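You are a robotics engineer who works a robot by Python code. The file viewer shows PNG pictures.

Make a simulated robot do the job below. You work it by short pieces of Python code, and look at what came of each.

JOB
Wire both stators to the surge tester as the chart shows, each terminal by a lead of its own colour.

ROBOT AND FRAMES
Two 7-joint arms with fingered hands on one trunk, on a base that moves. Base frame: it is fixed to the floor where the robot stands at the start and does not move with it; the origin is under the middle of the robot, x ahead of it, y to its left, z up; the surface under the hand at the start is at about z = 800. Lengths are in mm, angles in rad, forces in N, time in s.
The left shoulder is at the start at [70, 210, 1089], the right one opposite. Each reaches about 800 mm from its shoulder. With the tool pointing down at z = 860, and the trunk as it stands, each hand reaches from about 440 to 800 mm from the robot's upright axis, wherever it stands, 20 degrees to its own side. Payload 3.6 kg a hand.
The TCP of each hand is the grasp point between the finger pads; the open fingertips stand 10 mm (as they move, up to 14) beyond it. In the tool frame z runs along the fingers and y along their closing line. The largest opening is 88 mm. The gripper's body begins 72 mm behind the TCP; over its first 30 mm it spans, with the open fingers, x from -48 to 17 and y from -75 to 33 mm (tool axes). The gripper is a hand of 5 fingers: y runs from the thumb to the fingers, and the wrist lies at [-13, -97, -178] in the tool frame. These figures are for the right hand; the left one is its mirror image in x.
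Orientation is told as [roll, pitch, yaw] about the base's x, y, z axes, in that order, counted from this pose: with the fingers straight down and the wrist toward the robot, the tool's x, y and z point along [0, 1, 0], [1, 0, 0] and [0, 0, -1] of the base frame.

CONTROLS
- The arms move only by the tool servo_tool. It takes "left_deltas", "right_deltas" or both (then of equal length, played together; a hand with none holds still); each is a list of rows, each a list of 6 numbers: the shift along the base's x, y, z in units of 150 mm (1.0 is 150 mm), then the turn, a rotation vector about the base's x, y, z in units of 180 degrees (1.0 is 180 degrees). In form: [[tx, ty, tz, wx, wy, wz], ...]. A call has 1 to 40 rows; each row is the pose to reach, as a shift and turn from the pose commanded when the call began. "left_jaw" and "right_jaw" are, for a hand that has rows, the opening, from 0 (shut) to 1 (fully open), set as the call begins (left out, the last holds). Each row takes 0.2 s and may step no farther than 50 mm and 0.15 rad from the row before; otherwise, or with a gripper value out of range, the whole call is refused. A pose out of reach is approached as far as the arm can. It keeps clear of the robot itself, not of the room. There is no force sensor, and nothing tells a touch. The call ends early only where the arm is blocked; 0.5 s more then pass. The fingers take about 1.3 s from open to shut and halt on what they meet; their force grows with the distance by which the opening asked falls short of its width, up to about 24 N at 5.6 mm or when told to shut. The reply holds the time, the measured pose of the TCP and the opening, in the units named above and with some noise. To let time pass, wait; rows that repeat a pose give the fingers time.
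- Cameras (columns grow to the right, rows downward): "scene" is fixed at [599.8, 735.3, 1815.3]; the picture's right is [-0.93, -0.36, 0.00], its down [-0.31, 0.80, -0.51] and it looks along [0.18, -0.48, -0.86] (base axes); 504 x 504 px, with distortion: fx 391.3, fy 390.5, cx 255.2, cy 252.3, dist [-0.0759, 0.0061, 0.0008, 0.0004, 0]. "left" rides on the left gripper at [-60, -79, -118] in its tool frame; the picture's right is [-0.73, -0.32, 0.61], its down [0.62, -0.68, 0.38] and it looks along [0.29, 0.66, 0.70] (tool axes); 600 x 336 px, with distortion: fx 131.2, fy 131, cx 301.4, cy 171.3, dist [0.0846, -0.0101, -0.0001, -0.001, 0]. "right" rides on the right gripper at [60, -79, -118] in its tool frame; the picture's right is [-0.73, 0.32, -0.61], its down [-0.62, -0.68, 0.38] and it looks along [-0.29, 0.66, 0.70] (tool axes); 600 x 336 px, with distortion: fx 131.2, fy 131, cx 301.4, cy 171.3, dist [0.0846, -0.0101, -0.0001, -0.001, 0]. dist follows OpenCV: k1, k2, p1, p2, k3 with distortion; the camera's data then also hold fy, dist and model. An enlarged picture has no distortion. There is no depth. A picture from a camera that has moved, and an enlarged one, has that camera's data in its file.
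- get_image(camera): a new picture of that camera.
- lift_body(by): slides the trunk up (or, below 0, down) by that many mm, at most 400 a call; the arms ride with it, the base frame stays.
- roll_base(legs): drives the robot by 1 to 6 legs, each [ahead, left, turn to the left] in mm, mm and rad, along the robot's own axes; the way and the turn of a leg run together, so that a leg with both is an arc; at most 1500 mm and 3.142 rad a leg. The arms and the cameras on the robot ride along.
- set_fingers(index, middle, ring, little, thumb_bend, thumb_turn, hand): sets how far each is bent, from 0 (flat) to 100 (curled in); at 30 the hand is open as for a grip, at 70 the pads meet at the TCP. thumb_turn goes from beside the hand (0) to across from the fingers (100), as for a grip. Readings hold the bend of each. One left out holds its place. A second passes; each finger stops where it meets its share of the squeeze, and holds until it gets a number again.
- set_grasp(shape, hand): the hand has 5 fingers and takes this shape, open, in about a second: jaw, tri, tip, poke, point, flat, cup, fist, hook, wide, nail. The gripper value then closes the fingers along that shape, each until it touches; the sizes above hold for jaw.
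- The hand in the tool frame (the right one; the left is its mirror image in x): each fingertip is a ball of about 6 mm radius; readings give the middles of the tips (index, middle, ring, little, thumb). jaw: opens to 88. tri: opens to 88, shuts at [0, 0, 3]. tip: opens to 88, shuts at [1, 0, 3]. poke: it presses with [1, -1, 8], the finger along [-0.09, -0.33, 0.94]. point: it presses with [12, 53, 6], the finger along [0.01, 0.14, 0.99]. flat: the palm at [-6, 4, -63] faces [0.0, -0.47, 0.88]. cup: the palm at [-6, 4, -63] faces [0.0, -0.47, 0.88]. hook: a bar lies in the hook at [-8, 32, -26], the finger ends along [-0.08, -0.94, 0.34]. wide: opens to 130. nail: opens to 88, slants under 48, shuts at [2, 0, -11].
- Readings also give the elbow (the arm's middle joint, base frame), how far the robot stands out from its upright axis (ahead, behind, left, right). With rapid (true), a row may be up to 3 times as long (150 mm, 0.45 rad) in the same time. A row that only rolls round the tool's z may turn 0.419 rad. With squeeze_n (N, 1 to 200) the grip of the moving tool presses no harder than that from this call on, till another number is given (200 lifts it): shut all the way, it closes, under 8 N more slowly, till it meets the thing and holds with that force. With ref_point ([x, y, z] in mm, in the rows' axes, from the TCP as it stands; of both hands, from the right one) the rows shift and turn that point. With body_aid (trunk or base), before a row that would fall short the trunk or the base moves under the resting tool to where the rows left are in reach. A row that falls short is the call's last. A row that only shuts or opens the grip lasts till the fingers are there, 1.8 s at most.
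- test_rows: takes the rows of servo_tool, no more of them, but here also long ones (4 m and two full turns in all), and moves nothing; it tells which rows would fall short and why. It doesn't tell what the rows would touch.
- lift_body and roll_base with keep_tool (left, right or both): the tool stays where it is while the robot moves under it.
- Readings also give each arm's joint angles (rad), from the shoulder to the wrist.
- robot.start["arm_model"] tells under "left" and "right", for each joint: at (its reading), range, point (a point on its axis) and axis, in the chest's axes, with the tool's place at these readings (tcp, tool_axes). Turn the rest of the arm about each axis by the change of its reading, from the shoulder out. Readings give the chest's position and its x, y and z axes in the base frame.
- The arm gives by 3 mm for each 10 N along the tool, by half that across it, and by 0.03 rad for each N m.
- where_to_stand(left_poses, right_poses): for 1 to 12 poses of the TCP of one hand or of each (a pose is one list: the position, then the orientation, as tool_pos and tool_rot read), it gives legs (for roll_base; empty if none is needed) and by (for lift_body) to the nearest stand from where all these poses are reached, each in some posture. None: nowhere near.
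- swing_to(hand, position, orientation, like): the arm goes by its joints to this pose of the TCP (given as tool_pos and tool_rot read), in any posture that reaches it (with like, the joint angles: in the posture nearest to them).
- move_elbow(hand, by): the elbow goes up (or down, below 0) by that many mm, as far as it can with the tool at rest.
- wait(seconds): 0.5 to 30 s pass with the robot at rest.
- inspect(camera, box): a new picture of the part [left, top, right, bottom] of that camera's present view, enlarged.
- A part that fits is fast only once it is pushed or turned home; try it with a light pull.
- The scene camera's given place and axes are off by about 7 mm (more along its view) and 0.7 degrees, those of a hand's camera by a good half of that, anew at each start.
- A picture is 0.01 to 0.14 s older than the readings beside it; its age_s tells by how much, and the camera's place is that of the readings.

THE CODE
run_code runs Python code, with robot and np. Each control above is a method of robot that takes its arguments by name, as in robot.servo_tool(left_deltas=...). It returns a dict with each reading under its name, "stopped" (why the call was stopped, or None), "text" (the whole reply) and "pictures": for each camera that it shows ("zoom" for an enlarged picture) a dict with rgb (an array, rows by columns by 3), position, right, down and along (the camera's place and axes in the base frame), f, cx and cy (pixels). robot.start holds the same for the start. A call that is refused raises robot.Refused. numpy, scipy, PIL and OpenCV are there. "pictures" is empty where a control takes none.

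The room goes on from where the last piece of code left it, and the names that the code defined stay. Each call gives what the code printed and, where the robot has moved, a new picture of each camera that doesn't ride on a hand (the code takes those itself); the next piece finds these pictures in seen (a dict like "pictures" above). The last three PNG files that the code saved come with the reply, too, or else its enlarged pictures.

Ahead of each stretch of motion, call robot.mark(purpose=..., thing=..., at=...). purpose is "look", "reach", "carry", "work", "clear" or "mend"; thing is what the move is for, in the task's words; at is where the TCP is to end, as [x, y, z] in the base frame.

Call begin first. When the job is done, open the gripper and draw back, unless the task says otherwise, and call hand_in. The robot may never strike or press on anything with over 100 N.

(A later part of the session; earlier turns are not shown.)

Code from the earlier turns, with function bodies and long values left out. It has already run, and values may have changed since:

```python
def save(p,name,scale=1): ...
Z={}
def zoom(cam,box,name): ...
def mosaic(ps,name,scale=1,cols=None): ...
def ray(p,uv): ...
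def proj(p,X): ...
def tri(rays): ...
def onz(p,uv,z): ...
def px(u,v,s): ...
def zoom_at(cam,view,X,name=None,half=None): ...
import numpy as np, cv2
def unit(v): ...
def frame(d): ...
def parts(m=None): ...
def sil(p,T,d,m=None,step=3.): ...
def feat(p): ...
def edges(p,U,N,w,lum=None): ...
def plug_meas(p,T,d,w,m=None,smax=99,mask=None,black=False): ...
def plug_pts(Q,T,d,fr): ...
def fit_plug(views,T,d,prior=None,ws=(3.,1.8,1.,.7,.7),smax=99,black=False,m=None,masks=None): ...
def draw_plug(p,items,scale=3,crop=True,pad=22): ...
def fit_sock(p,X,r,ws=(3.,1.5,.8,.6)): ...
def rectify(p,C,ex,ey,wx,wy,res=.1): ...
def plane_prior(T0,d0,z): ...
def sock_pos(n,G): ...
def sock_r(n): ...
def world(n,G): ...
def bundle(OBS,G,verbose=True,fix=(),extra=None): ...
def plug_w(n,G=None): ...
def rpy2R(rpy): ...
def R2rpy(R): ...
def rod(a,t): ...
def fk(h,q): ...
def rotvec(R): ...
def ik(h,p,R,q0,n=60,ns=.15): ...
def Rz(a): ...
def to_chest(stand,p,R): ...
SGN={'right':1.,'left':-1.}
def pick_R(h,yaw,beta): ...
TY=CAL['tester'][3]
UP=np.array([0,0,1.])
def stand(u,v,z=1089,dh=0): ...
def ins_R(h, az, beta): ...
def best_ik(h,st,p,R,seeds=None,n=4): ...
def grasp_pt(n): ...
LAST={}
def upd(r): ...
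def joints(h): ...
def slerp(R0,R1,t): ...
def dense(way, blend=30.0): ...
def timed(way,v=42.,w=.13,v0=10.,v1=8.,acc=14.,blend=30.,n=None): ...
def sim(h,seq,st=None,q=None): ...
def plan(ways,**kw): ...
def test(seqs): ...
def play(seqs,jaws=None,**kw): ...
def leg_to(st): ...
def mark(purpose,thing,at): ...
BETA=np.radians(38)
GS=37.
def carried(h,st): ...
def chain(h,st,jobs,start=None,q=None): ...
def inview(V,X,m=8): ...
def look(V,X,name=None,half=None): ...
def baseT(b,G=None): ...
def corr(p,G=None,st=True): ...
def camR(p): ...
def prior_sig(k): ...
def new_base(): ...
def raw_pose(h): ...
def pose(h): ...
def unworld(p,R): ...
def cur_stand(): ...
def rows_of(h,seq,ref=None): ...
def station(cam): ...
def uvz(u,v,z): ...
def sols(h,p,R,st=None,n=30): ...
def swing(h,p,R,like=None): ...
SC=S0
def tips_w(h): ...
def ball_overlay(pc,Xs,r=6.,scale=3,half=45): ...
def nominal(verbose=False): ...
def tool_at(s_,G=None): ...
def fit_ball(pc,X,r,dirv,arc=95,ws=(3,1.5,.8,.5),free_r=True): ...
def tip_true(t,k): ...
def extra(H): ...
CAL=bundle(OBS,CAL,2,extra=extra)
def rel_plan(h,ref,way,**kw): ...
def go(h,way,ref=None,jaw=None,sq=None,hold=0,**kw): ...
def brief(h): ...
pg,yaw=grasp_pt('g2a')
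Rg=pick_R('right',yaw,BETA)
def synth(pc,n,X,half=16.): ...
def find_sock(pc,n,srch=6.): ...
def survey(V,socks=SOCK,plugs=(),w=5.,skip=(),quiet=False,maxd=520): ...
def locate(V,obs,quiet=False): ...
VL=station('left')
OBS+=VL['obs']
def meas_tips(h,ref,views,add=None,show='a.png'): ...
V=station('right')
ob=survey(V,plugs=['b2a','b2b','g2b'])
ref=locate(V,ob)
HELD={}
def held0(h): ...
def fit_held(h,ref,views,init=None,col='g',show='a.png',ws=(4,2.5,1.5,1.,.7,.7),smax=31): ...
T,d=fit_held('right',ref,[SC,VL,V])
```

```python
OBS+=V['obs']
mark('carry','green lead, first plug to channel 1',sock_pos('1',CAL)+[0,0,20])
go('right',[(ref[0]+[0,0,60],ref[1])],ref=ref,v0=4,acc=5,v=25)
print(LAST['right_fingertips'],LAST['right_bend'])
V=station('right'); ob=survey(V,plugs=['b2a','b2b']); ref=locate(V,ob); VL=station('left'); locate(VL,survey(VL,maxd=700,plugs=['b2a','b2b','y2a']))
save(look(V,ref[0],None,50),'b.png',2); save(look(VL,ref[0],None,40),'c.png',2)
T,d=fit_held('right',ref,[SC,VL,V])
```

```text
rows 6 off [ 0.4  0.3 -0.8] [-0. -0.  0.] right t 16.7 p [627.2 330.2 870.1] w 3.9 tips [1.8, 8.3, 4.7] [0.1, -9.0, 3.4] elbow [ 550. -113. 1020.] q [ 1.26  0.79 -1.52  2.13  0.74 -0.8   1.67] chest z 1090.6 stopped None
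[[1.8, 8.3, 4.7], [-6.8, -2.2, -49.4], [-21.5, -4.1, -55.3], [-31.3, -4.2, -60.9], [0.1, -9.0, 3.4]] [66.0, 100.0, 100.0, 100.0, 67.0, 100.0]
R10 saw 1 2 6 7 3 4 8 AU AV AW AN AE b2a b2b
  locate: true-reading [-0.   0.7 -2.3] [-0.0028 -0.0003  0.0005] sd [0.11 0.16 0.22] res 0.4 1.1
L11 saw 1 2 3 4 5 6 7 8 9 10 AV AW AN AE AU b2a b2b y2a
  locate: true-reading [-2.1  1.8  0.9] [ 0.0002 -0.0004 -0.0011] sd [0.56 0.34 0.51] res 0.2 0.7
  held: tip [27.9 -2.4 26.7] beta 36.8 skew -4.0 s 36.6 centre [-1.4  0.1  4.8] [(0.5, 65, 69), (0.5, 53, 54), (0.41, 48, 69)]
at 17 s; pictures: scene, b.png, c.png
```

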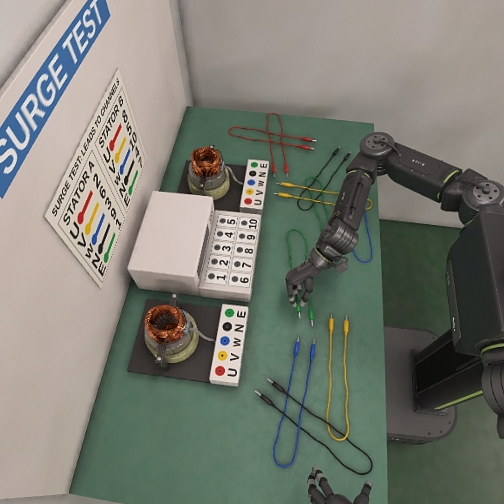

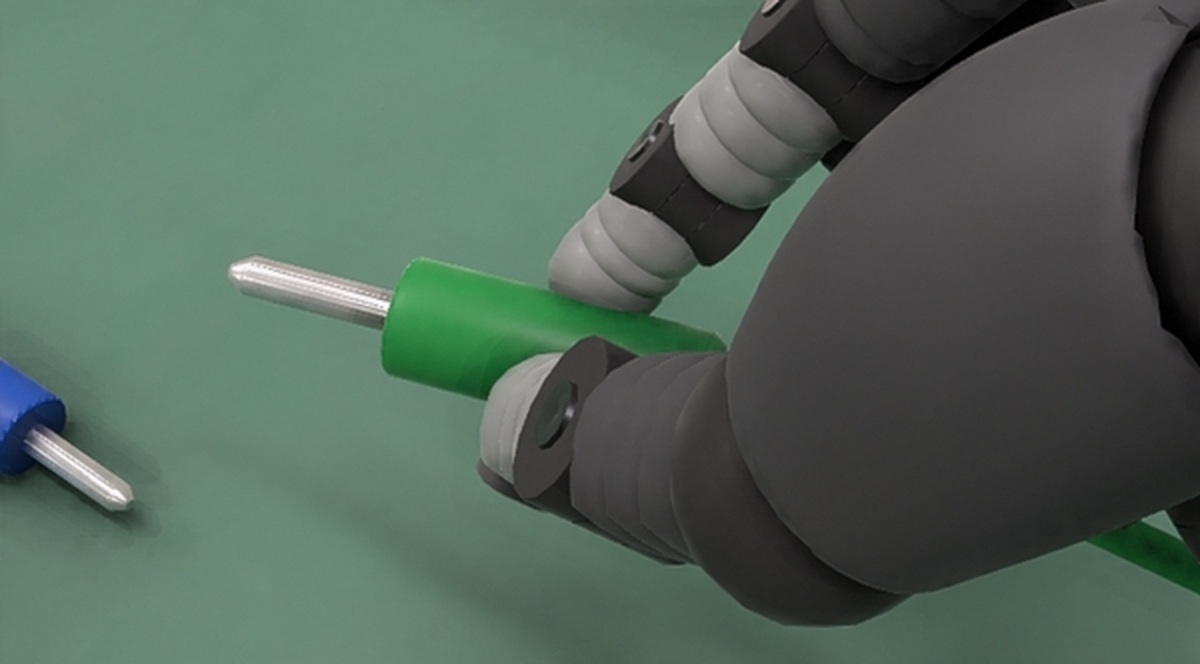

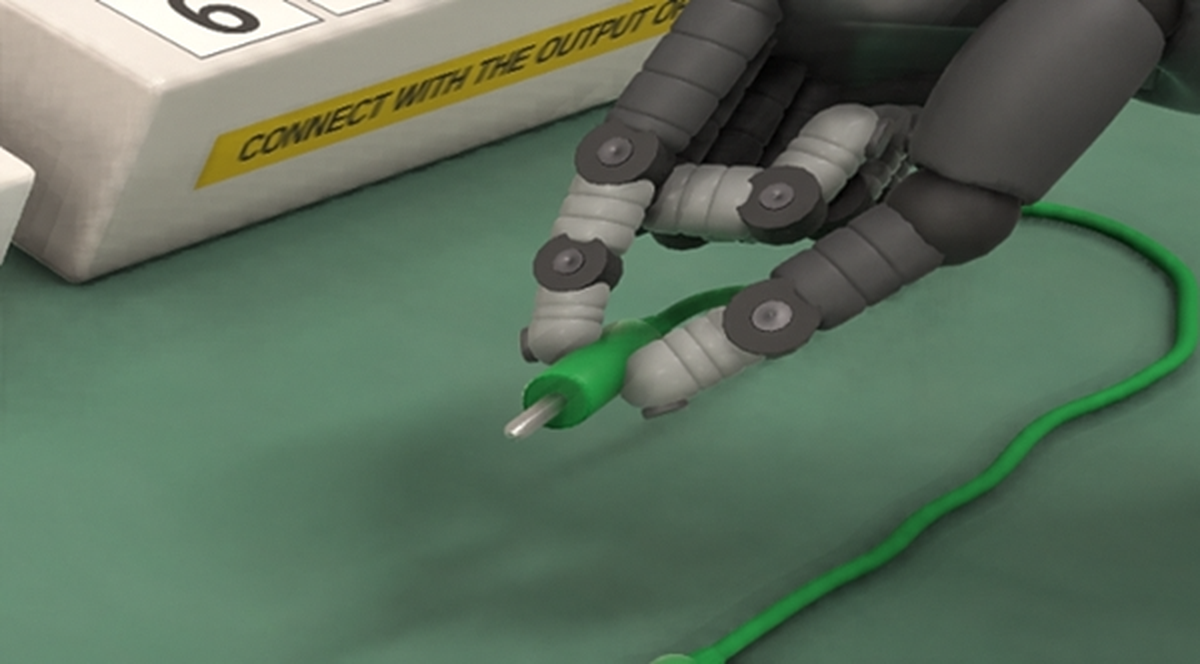

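```python
lib=r'''
def ins_pose(h,n,az,gap,held=None):
    Tt,dt=held or HELD[h]; e1=unit(np.array([0,0,1.])-dt[2]*dt); A=np.stack([dt,e1,np.cross(dt,e1)],1)
    a=TY+np.radians(az); f=np.array([np.cos(a),np.sin(a),0]); B=np.stack([-UP,f,np.cross(-UP,f)],1); R=B@A.T
    return sock_pos(n,CAL)+[0,0,gap]-R@Tt,R
def check(h,way,ref=None,**kw):
    ref=ref or pose(h); seq=timed([ref]+way,**kw); s=sim(h,seq); r=robot.test_rows(**{h+'_deltas':rows_of(h,seq,ref)})
    print(len(seq),{k:(np.round(v,2).tolist()) for k,v in s.items()},r['text'].split('\n')[0][:260]); return r['text'].startswith('every')
'''
open('lib9.py','w').write(lib); exec(lib)
TY=CAL['tester'][3]
pi_,Ri=ins_pose('right','1',10,10)
way=[(ref[0]+[40,0,50],slerp(ref[1],Ri,.25)),(pi_+[-20,0,45],Ri),(pi_,Ri)]
if check('right',way,ref):
    go('right',way,ref,v1=3,acc=10)
    V=station('right'); ref=locate(V,survey(V)); VL=station('left'); locate(VL,survey(VL,maxd=700,plugs=['b2a','b2b','y2a']))
    save(V,'b.png',2); save(look(VL,ref[0],None,60),'c.png',2)
    T,d=fit_held('right',ref,[SC,VL,V]); print((T-sock_pos('1',CAL)).round(2),d.round(3))
```

```text
20 {'err': 0.0, 'margin': 0.4, 'end': 0.92, 'elbow_min': 1024, 'q': [1.37, 0.52, -1.48, 1.21, 1.9, -0.44, -1.64]} every row is in reach
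rows 21 off [ 1.1 -2.   0.1] [-0.     0.006  0.002] right t 21.4 p [870.8 329.5 908. ] w 0.0 tips [2.2, 3.1, 3.2] [-0.9, -3.0, 1.7] elbow [ 586.    2. 1152.] q [ 1.86  0.37 -2.38  1.23  0.73  0.3   0.17] chest z 1086.7 stopped None
R12 saw 1 2 3 6 7 AU AV AW AN AE
  locate: true-reading [ 3.2  1.8 -3.3] [ 0.0012 -0.0025  0.0001] sd [0.06 0.05 0.06] res 0.2 0.9
L13 saw 1 2 3 4 5 6 7 8 9 10 AV AW AN AE AU b2a b2b y2a
  locate: true-reading [-2.   1.8  0.8] [ 0.0002 -0.0003 -0.001 ] sd [0.55 0.34 0.51] res 0.3 0.8
  held: tip [24.7 -3.3 29.4] beta 44.3 skew -1.1 s 36.2 centre [-1.1 -2.6  4.1] [(0.56, 11, 17), (0.7, 12, 16), (0.22, 8, 13)]
[ 8.14 -0.27  9.91] [ 0.098  0.095 -0.991]
at 23 s; pictures: scene, b.png, c.png
```

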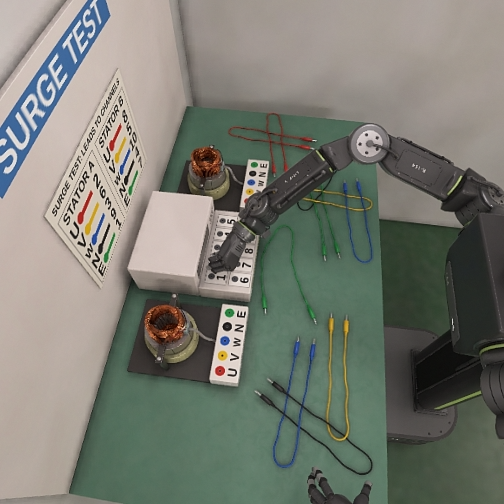

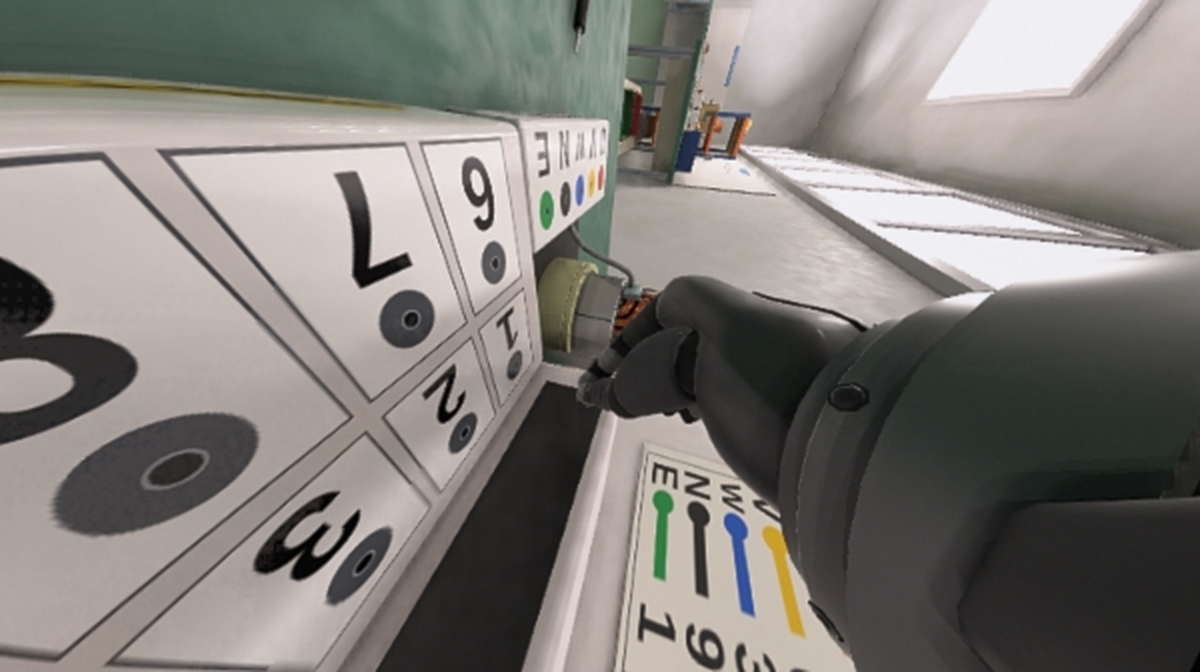

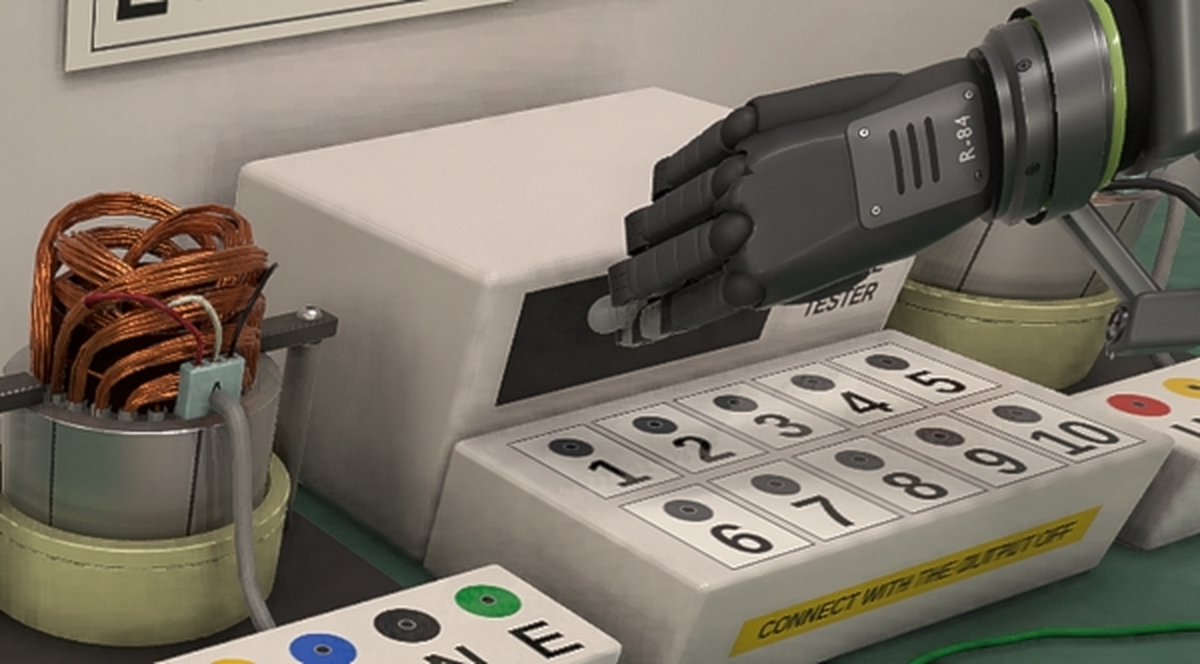

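```python
OBS+=V['obs']+VL['obs']
for n in ('g2a','g2b'): pass
save(look(SC,np.array([690,300,800.]),'drop',60),'a.png',2)
T0,d0=plug_w('b2b'); save(look(VL,T0-25*d0,None,30),'b.png',2)
save(look(VL,np.array([770,370,800.]),None,40),'c.png',2)
```

```text
at 23 s; pictures: a.png, b.png, c.png
```

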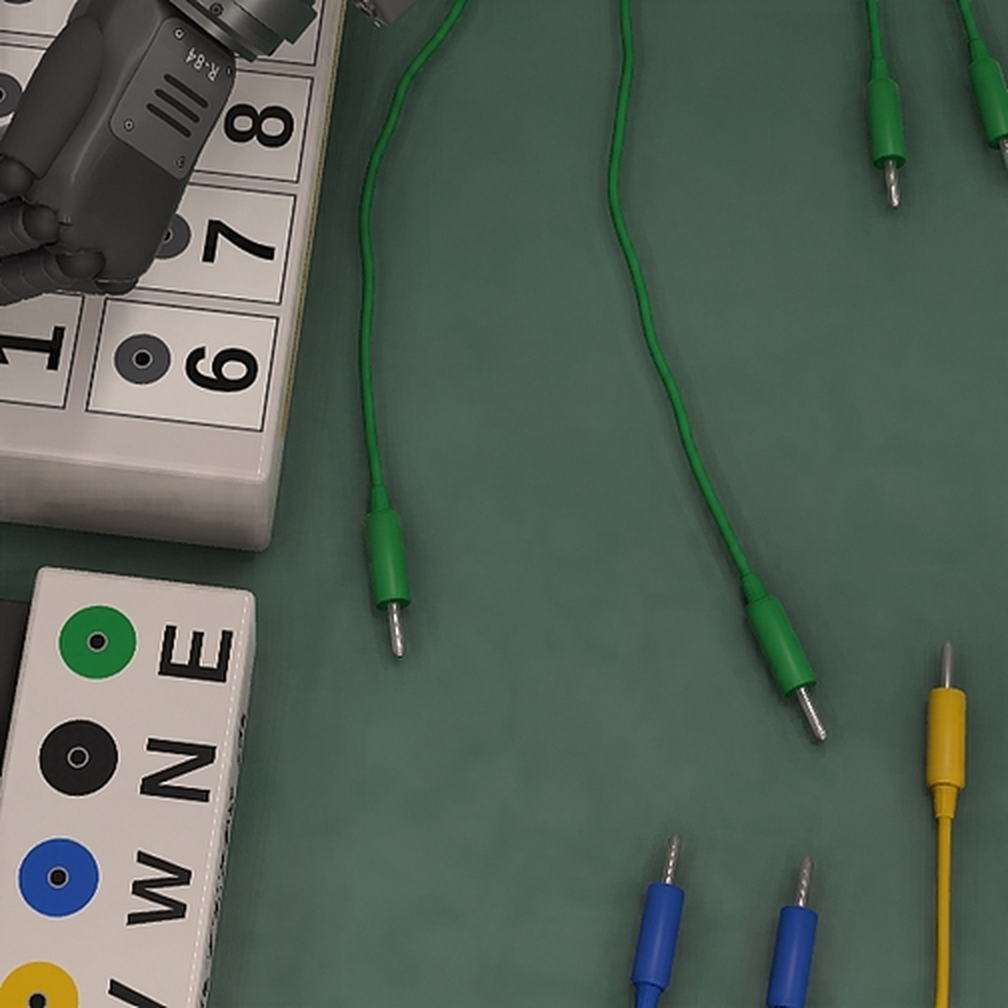

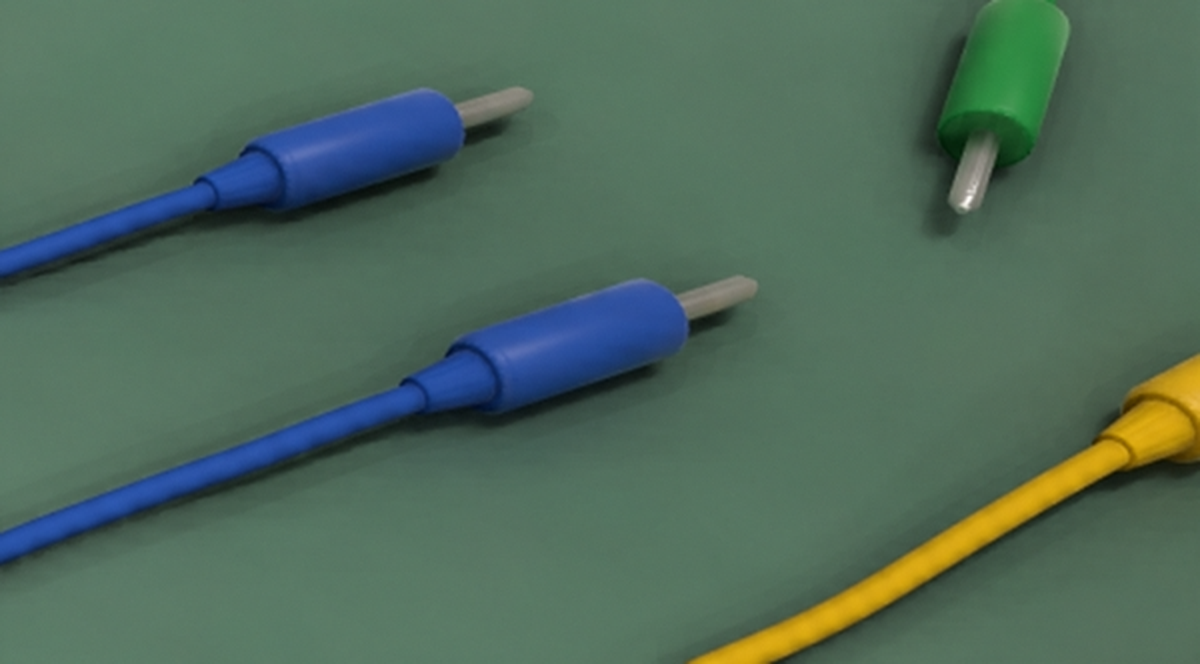

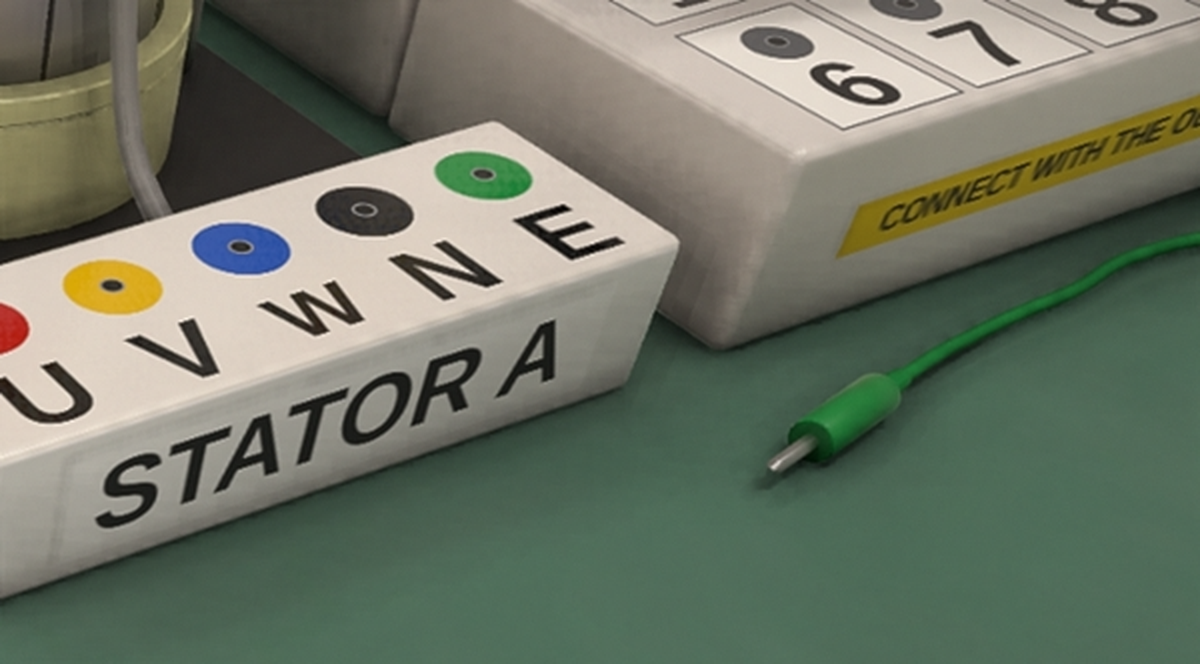

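```python
U_=np.array([np.cos(TY),np.sin(TY),0]); V_=np.array([-np.sin(TY),np.cos(TY),0])
pcL=corr(look(VL,np.array([770,370,800.]),None,40)); zs=CAL['st'][0]; zt=CAL['zt'][0]
def uv_(X): return np.array([X@U_,X@V_,X[2]-zt]).round(1)
pA=corr(Z['sA'])
for q in ((672,130),(566,950),(403,95),(262,888)): print('stator A top',uv_(onz(pA,px(*q,2),zs)))
pT=corr(Z['tester'])
for q in ((806,105),(686,940),(150,868),(322,57)): print('tester top',uv_(onz(pT,px(*q,2),CAL['tester'][2])))
pB=corr(Z['sB'])
for q in ((637,258),(557,820),(397,234),(297,792)): print('stator B top',uv_(onz(pB,px(*q,2),zs)))
print('sock',uv_(sock_pos('AE',CAL)),uv_(sock_pos('1',CAL)),uv_(sock_pos('6',CAL)))
def on_u(p,uv,u):
    o,d=ray(p,uv); return o+d*(u-o@U_)/(d@U_)
uf=onz(pA,px(672,130,2),zs)@U_
for q in ((622,386),(300,495),(2,599),(678,243)): print('front',uv_(on_u(pcL,px(*q,2),uf)))
# cable height by triangulation of the yellow lead is indirect; use free 3D fit of plugs instead
for n in ('b2a','b2b','y2a','y2b'):
    T0,d0=plug_w(n); T,d,q=fit_plug([corr(look(VV,T0-30*d0,None,35 if VV is SC else 45)) for VV in (SC,VL)],T0,d0); print(n,uv_(T),uv_(T-50*d),q)
for q in ((1145,0),): pass
print([uv_(onz(corr(Z['S_y2']) ,(250,250),zt))])
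P=look(SC,np.array([1000,300,900.]),None,60); save(P,'a.png',2)
```

```text
stator A top [817.  188.5  45.8]
stator A top [814.7 391.8  45.8]
stator A top [886.7 187.7  45.8]
stator A top [886.7 386.8  45.8]
tester top [ 817.5 -105.4   60.9]
tester top [817.8 155.3  60.9]
tester top [956.2 152.7  60.9]
tester top [ 957.  -104.3   60.9]
stator B top [ 817.7 -337.1   45.8]
stator B top [ 817.7 -138.1   45.8]
stator B top [ 886.6 -337.3   45.8]
stator B top [ 886.8 -138.4   45.8]
sock [864.6 209.9  45.8] [928.4 116.8  60.9] [863.7 116.8  60.9]
front [817.  188.8   2. ]
front [817.  293.5   2.5]
front [817.  381.    1.8]
front [817.  188.7  45.1]
b2a [674.8 236.5   6.4] [679.9 286.2   5.9] [(0.26, 126, 135), (0.25, 113, 122)]
b2b [632.4 238.7   6.4] [637.4 288.4   6. ] [(0.46, 126, 137), (0.27, 115, 120)]
y2a [589.9 159.1   6.1] [589.3 209.1   4.6] [(0.25, 132, 137), (0.28, 104, 113)]
y2b [547.5 160.4   6.5] [548.7 210.4   5.5] [(0.25, 119, 134), (0.26, 99, 111)]
[array([569.2, 188.4,   0. ])]
at 23 s; pictures: a.png
```

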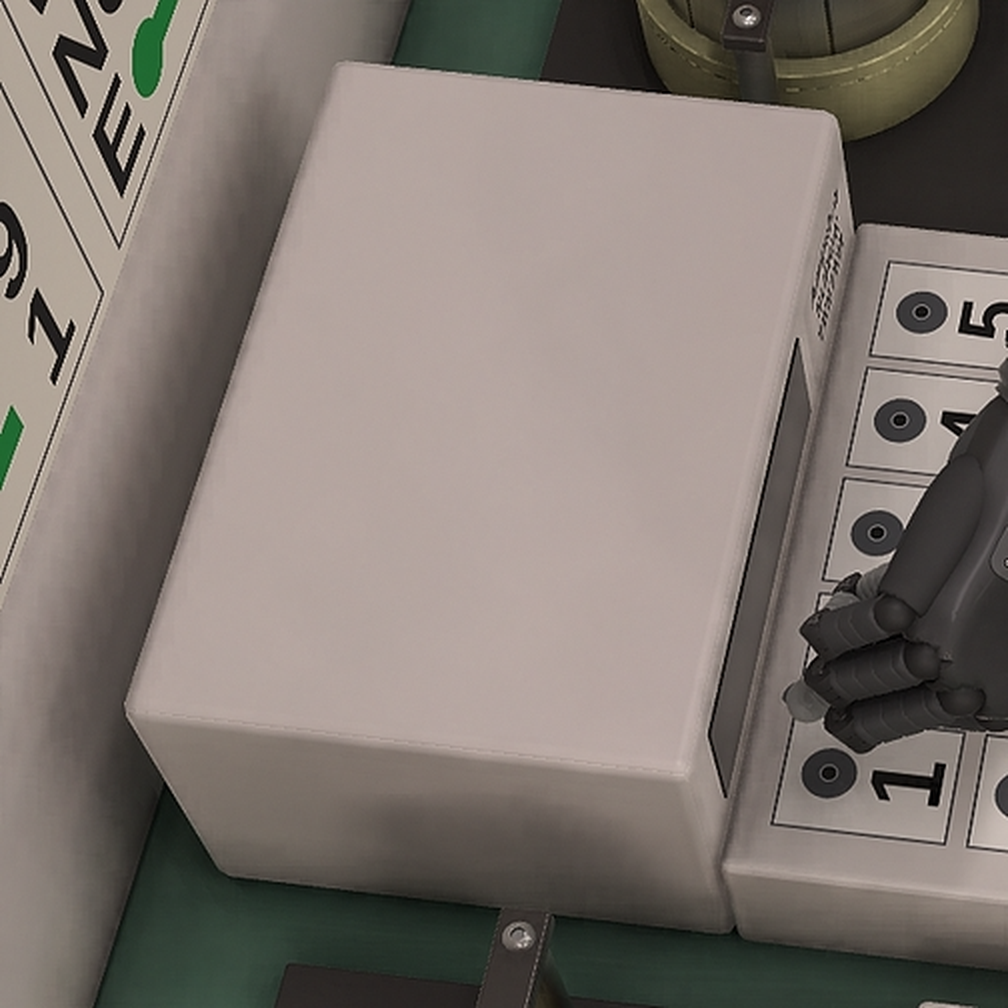

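```python
lib=r'''
def cmask(I,col):
    H=cv2.cvtColor(cv2.GaussianBlur(I,(0,0),.8),cv2.COLOR_RGB2HSV).astype(int); h,s,v=H[...,0],H[...,1],H[...,2]
    return {'g':(h>50)&(h<80)&(s>140)&(v>35),'r':((h<8)|(h>170))&(s>130)&(v>40),'y':(h>16)&(h<30)&(s>150)&(v>60),'b':(h>100)&(h<120)&(s>130)&(v>40),'k':(s<60)&(v<62)}[col]
def find_plugs(col,C,half=50,V=None,show='a.png'):
    V=V or SC; z=CAL['zt'][0]+6.05; C=np.array([C[0],C[1],z]); pc=corr(look(V,C,None,half)); res=.5; W=150
    I=rectify(pc,C,np.array([1.,0,0]),np.array([0,1.,0]),W,W,res); m=cmask(I,col)&(I.sum(2)>0)
    o=cv2.morphologyEx(m.astype(np.uint8),cv2.MORPH_OPEN,cv2.getStructuringElement(cv2.MORPH_ELLIPSE,(19,19))); n,lab,stt,cen=cv2.connectedComponentsWithStats(o); out=[]
    for i in range(1,n):
        if not 280<stt[i,4]*res*res<750: continue
        yy,xx=np.nonzero(lab==i); P=np.c_[xx,yy]*res-W; c=P.mean(0); d=np.linalg.svd(P-c,full_matrices=False)[2][0]
        sc=lambda s:np.mean([m[int(np.clip((q[1]+W)/res,0,m.shape[0]-1)),int(np.clip((q[0]+W)/res,0,m.shape[1]-1))] for t in np.arange(20,32,1.) for e in(-2,-1,0,1,2) for q in [c+s*t*d+e*np.array([-d[1],d[0]])]])
        if sc(1)>sc(-1): d=-d
        d=np.r_[d,0]; T=C+np.r_[c,0]+35*d; p2=corr(look(V,T-30*d,None,35 if V is SC else 50))
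        T,d,q=fit_plug([p2],T,d,plane_prior(T,d,z),ws=(4,2.5,1.5,1,.7,.7),black=col=='k'); out.append((T,d,p2))
        print(len(out)-1,'tip',T.round(1),'u,v',round(T@U_),round(T@V_),'yaw rel',round(np.degrees(np.arctan2(d[1],d[0])-TY),1),q)
    if out and show: mosaic([draw_plug(p2,[(T,d)],2,pad=40) for T,d,p2 in out],show)
    return [(T,d) for T,d,_ in out]
def set_plug(n,Td): T,d=Td; CAL['pl:'+n]=np.array([T[0],T[1],np.arctan2(d[1],d[0])])
'''
open('lib10.py','w').write(lib); exec(lib)
F=find_plugs('g',[650,330])
```

```text
at 23 s; pictures: 267_zoom.png
```

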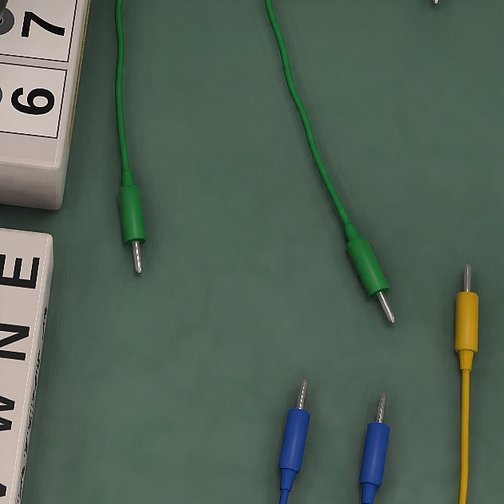

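```python
z=CAL['zt'][0]+6.05; C=np.array([650,330,z]); pc=corr(look(SC,C,None,50)); H=cv2.cvtColor(pc['rgb'],cv2.COLOR_RGB2HSV)
print(H[215,125:142],H[300,250],H[320,460:475],H[440,287:302],sep='\n')
I=rectify(pc,C,np.array([1.,0,0]),np.array([0,1.,0]),150,150,.5); m=cmask(I,'g'); mosaic([I,np.repeat(m[...,None],3,2).astype(np.uint8)*255],'a.png')
```

```text
[[ 67 177  91]
 [ 67 178  99]
 [ 67 176 106]
 [ 67 176 107]
 [ 67 172 111]
 [ 67 166 114]
 [ 66 155 115]
 [ 66 141 121]
 [ 65 134 126]
 [ 66 140 122]
 [ 66 157 114]
 [ 67 169 110]
 [ 67 175 108]
 [ 67 179 107]
 [ 68 188 102]
 [ 68 185  98]
 [ 67 170  93]]
[ 70  52 103]
[[ 22 233 148]
 [ 22 229 158]
 [ 22 230 164]
 [ 22 225 172]
 [ 22 219 176]
 [ 21 212 178]
 [ 21 199 182]
 [ 21 191 187]
 [ 21 193 189]
 [ 21 205 185]
 [ 22 220 182]
 [ 22 226 182]
 [ 22 228 181]
 [ 22 232 178]
 [ 22 234 173]]
[[110 197 119]
 [111 194 126]
 [111 190 130]
 [111 186 133]
 [112 181 135]
 [112 167 139]
 [113 152 144]
 [113 138 152]
 [113 140 151]
 [112 160 139]
 [112 173 136]
 [112 175 137]
 [111 180 136]
 [111 185 131]
 [111 190 126]]
at 23 s; pictures: a.png
```

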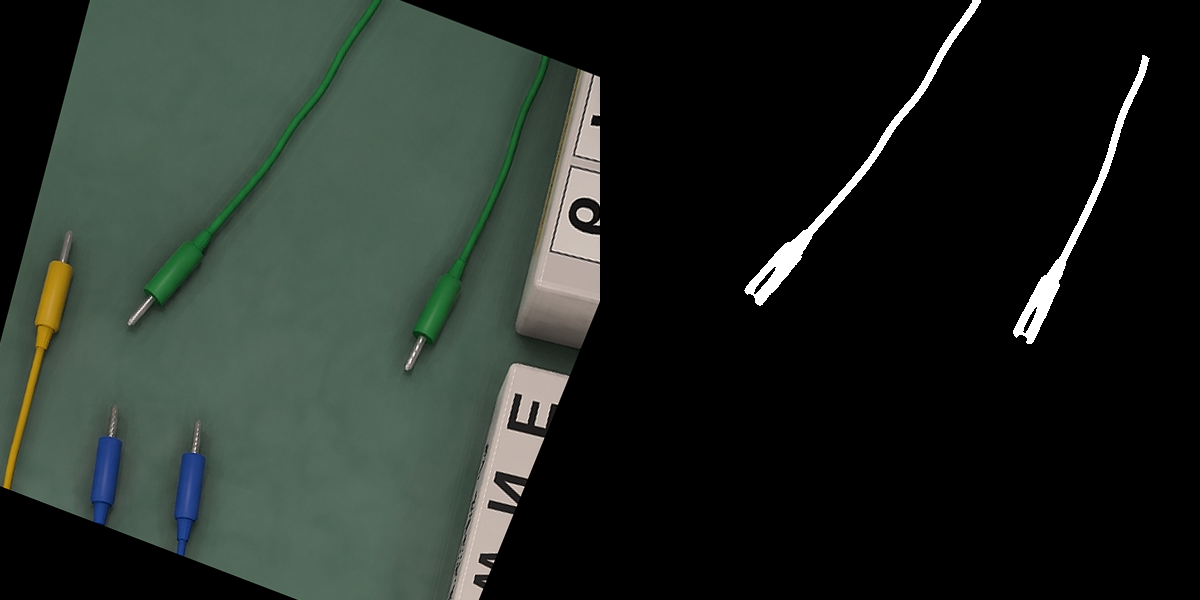

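```python
src=open('lib10.py').read().replace("(s>140)&(v>35)","(s>108)&(v>35)").replace("(s>130)&(v>40)","(s>100)&(v>40)").replace("(s>150)&(v>60)","(s>120)&(v>60)"); open('lib10.py','w').write(src); exec(src)
F=find_plugs('g',[650,330],show=None)
F.sort(key=lambda t:-(t[0]@U_)); set_plug('g2a_1',F[0]); set_plug('g2b_1',F[1])
BETA=np.radians(30); pg,yaw=grasp_pt('g2b_1'); Rg=pick_R('right',yaw,BETA)
mark('mend','green lead, plug that slipped out',pg)
p0,R0_=pose('right'); way=[(p0+[-60,0,25],slerp(R0_,Rg,.15)),(pg+[20,-10,90],slerp(R0_,Rg,.9)),(pg+[0,0,45],Rg)]
if check('right',way):
    go('right',way,jaw=.3,v1=3,acc=10)
    upd(robot.set_grasp(shape='nail',hand='right')); print(LAST['right_fingertips'],LAST['right_bend'],LAST['right_gripper_width'])
```

```text
0 tip [564.  342.3 802.3] u,v 629 199 yaw rel 117.3 [(0.46, 117, 140)]
1 tip [702.9 364.8 802.3] u,v 769 187 yaw rel 103.2 [(0.49, 131, 138)]
17 {'err': 0.0, 'margin': 0.17, 'end': 0.39, 'elbow_min': 1074, 'q': [1.55, 0.79, -1.87, 2.13, 0.99, -0.56, 1.31]} every row is in reach
rows 18 off [1.6 0.6 1.2] [-0.006 -0.004 -0.001] right t 27.5 p [589.9 315.1 848.5] w 26.8 tips [-0.2, 20.1, 2.1] [-0.2, -19.8, 2.9] elbow [ 562. -106. 1096.] q [ 1.66  0.76 -1.98  2.13  0.95 -0.52  1.41] chest z 1086.7 stopped None
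[[0.5, 44.8, 2.6], [-6.9, -3.2, -38.7], [-20.7, -5.6, -46.5], [-31.1, -5.6, -52.3], [-0.5, -49.0, 0.1]] [33.0, 93.0, 95.0, 96.0, 35.0, 98.0] 78.0
at 29 s; pictures: scene, 269_zoom.png, 270_zoom.png, 271_zoom.png
```

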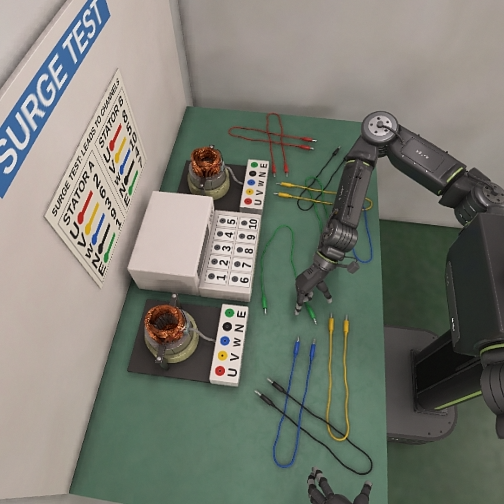

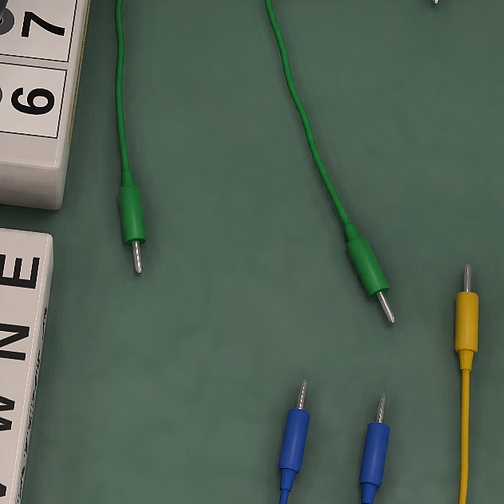

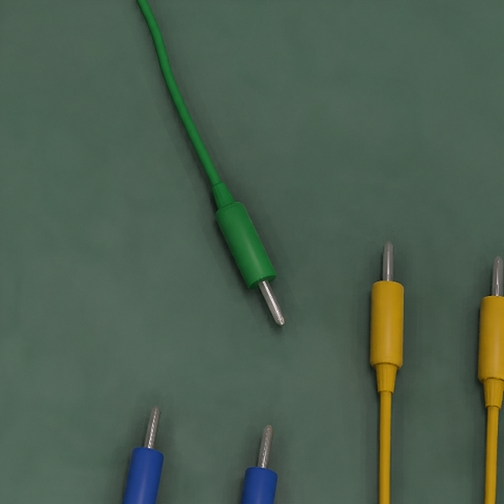

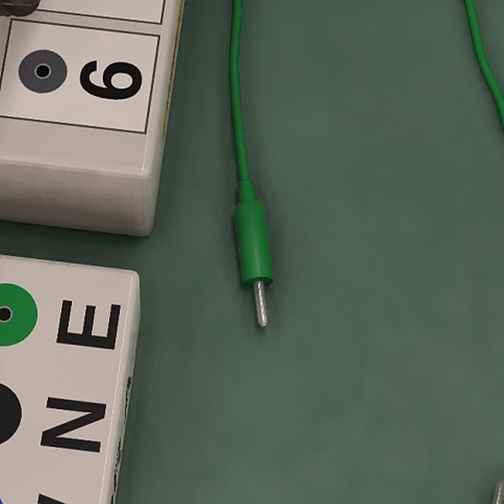

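```python
V=station('right'); ref=locate(V,survey(V,plugs=['b2a','b2b','g2b_1']))
go('right',[(pg+[0,0,18],Rg)],ref,jaw=.25,v1=3,acc=8,hold=3)
print(LAST['right_fingertips'],LAST['right_bend'])
V=station('right'); ref=locate(V,survey(V,plugs=['b2a','b2b','g2b_1'])); VL=station('left'); locate(VL,survey(VL,maxd=700,plugs=['b2a','b2b','y2a']))
save(look(V,ref[0],None,45),'a.png',2); save(look(SC,ref[0],None,22),'c.png',2); save(look(VL,ref[0],None,25),'b.png',2)
```

```text
R14 saw 1 2 6 AU AV AW AN AE b2a b2b g2b_1
  locate: true-reading [-0.7  0.8 -2.9] [ 0.0005 -0.0001  0.0002] sd [0.15 0.24 0.35] res 0.4 3.9
rows 6 off [-0.8  0.4  0.9] [ 0.001  0.    -0.002] right t 40.2 p [588.2 314.1 824.1] w 23.5 tips [1.4, 15.0, -10.3] [0.6, -19.6, -12.1] elbow [ 565. -104. 1078.] q [ 1.57  0.76 -1.99  2.11  0.84 -0.49  1.45] chest z 1090.1 stopped None
[[1.4, 15.0, -10.3], [-6.5, -2.6, -40.0], [-21.3, -6.3, -47.1], [-30.1, -6.0, -52.3], [0.6, -19.6, -12.1]] [72.0, 93.0, 95.0, 97.0, 50.0, 100.0]
R15 saw 1 2 6 7 AU AV AW AN AE b2a b2b g2b_1
  locate: true-reading [-1.5  0.7 -4. ] [-0.0006 -0.0012  0.002 ] sd [0.13 0.2  0.25] res 0.5 2.7
L16 saw 1 2 3 4 5 6 7 8 9 10 AV AW AN AE AU b2a b2b y2a
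  locate: true-reading [-2.   1.8  0.9] [ 0.0002 -0.0003 -0.001 ] sd [0.56 0.34 0.51] res 0.3 0.8
at 40 s; pictures: scene, a.png, c.png, b.png
```

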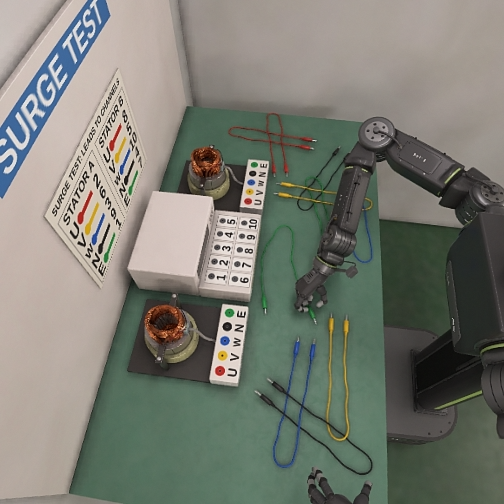

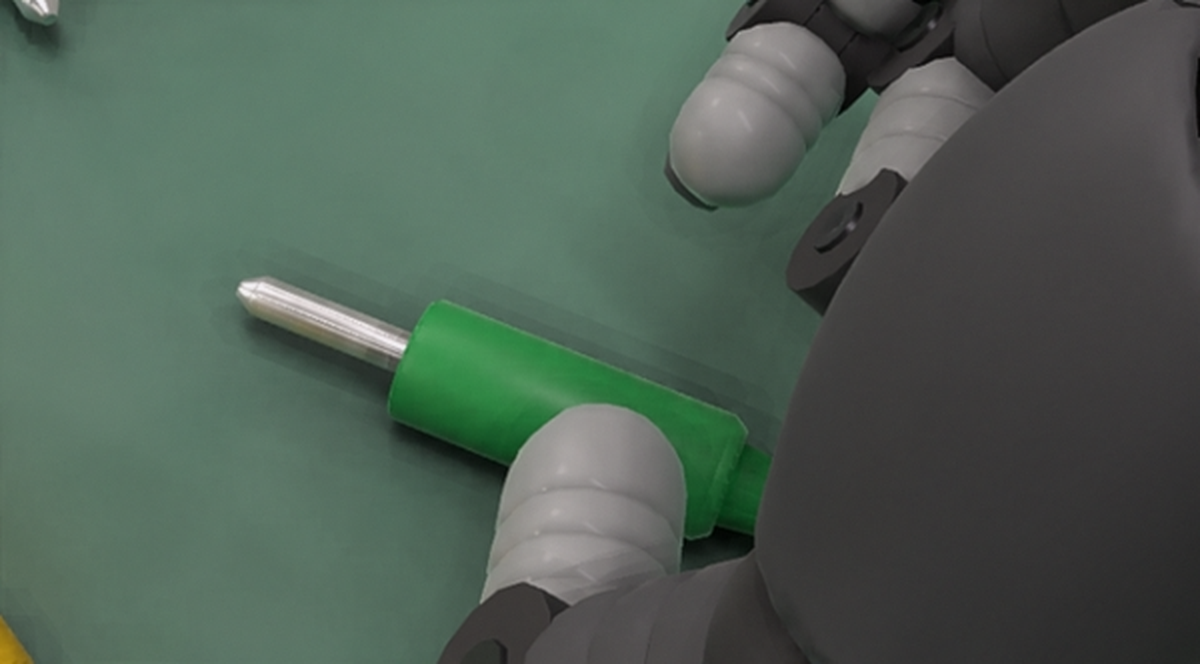

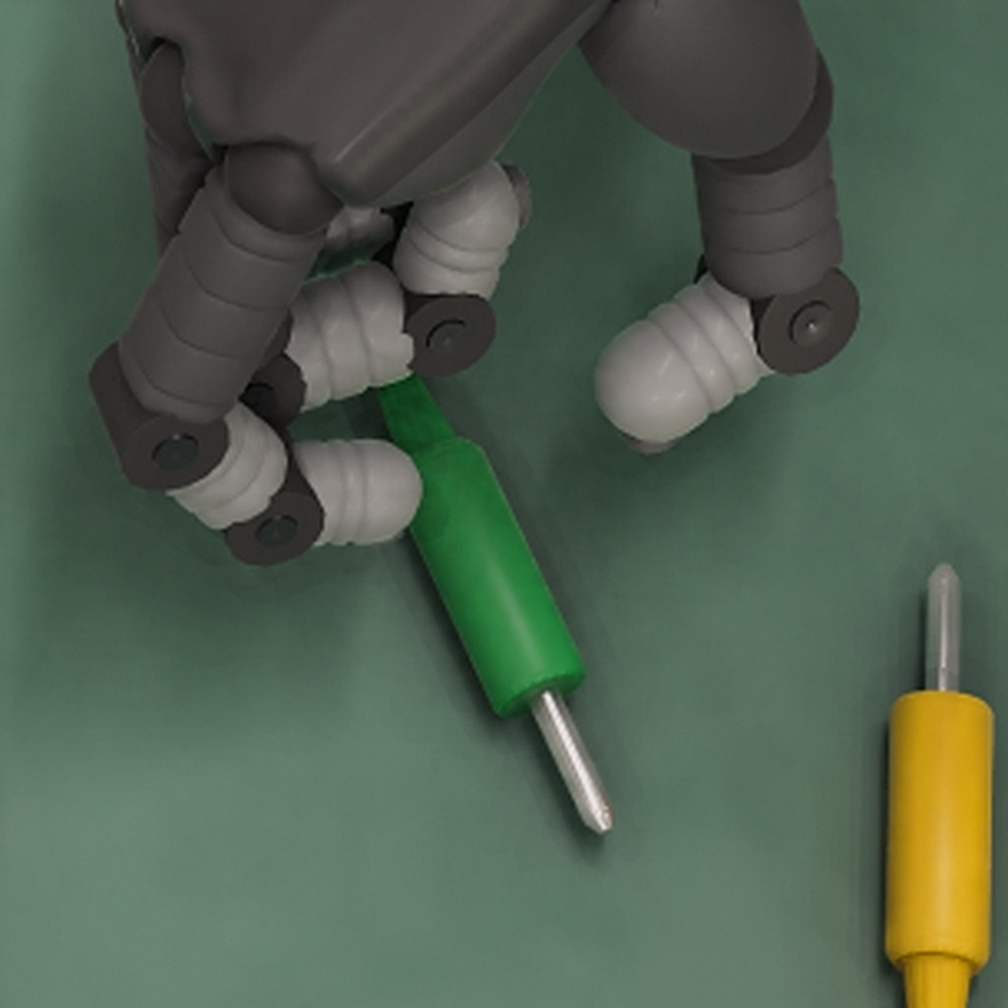

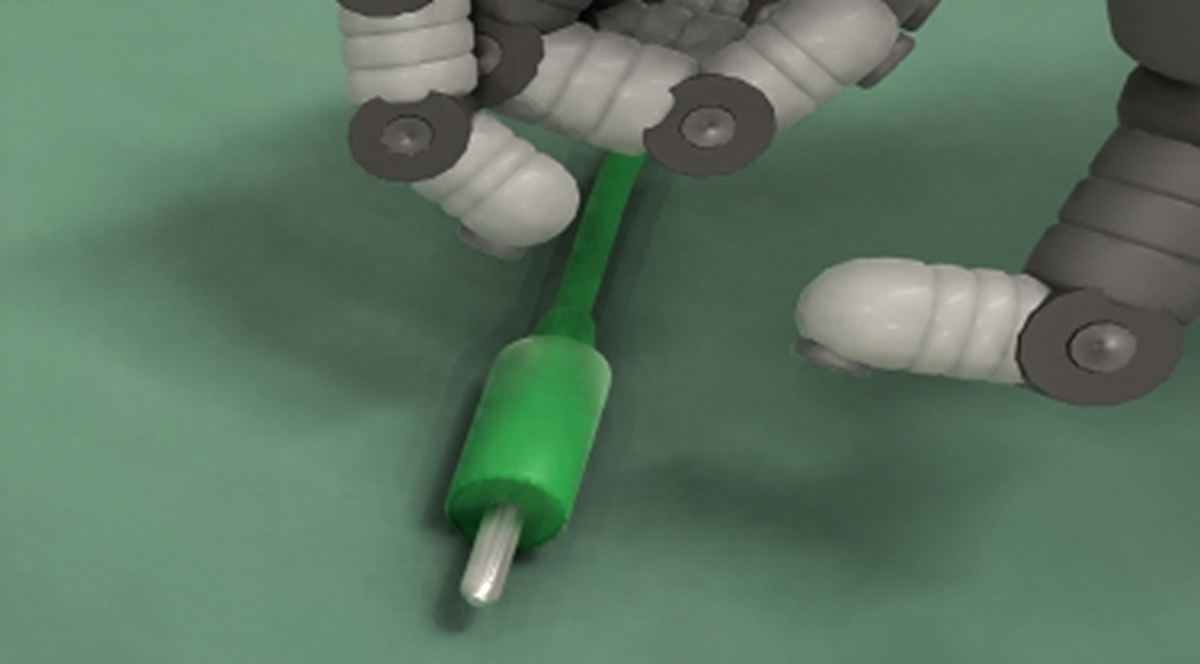

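```python
OBS+=V['obs']
upd(robot.set_grasp(shape='tip',hand='right'))
BETA=np.radians(37); Rg=pick_R('right',yaw,BETA); tcp=pg-Rg@[0,0,3.]; tcp[2]=CAL['zt'][0]+11.0
go('right',[(tcp+[0,0,12],Rg)],ref,jaw=.27,v1=3,acc=8,hold=4)
V=station('right'); ref=locate(V,survey(V,plugs=['b2a','b2b','g2b_1'])); print((ref[0]-tcp).round(2))
go('right',[(tcp,Rg)],ref,v0=5,v1=2,acc=5,hold=1)
V=station('right'); ref=locate(V,survey(V,plugs=['b2a','b2b','g2b_1'])); print((ref[0]-tcp).round(2),((ref[0]-tcp)@Rg).round(2),LAST['right_fingertips'])
save(look(VL,ref[0],None,25),'b.png',2)
```

```text
rows 8 off [-1.7  1.3 -0.3] [-0.001  0.002  0.003] right t 43.5 p [589.3 313.7 822.9] w 22.2 tips [0.3, 17.7, 4.0] [0.1, -19.2, 2.5] elbow [ 562. -111. 1075.] q [ 1.57  0.78 -2.02  2.06  0.94 -0.32  1.39] chest z 1090.1 stopped None
R17 saw 1 2 6 7 3 AU AV AW AN AE b2a b2b g2b_1
  locate: true-reading [ 0.3  0.3 -3.9] [ 0.0015 -0.0012  0.0011] sd [0.11 0.17 0.22] res 0.6 2.2
[ 0.07  0.87 11.76]
rows 4 off [-0.8 -0.   0.5] [ 0.002  0.002 -0.006] right t 44.6 p [588.4 312.8 811.6] w 23.1 tips [0.3, 17.7, 4.0] [-0.3, -19.5, 2.4] elbow [ 561. -112. 1061.] q [ 1.51  0.78 -2.    2.05  0.89 -0.33  1.4 ] chest z 1090.1 stopped None
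R18 saw 1 2 6 7 3 AU AV AW AN AE b2a b2b g2b_1
  locate: true-reading [ 0.3  1.1 -4.7] [-0.0005 -0.0007  0.001 ] sd [0.11 0.17 0.2 ] res 0.7 3.0
[-0.78  0.78 -0.36] [ 0.66 -0.08  0.95] [[0.3, 17.7, 4.0], [-6.5, -2.6, -40.0], [-21.3, -6.3, -45.5], [-30.8, -7.0, -51.4], [-0.3, -19.5, 2.4]]
at 45 s; pictures: scene, b.png
```

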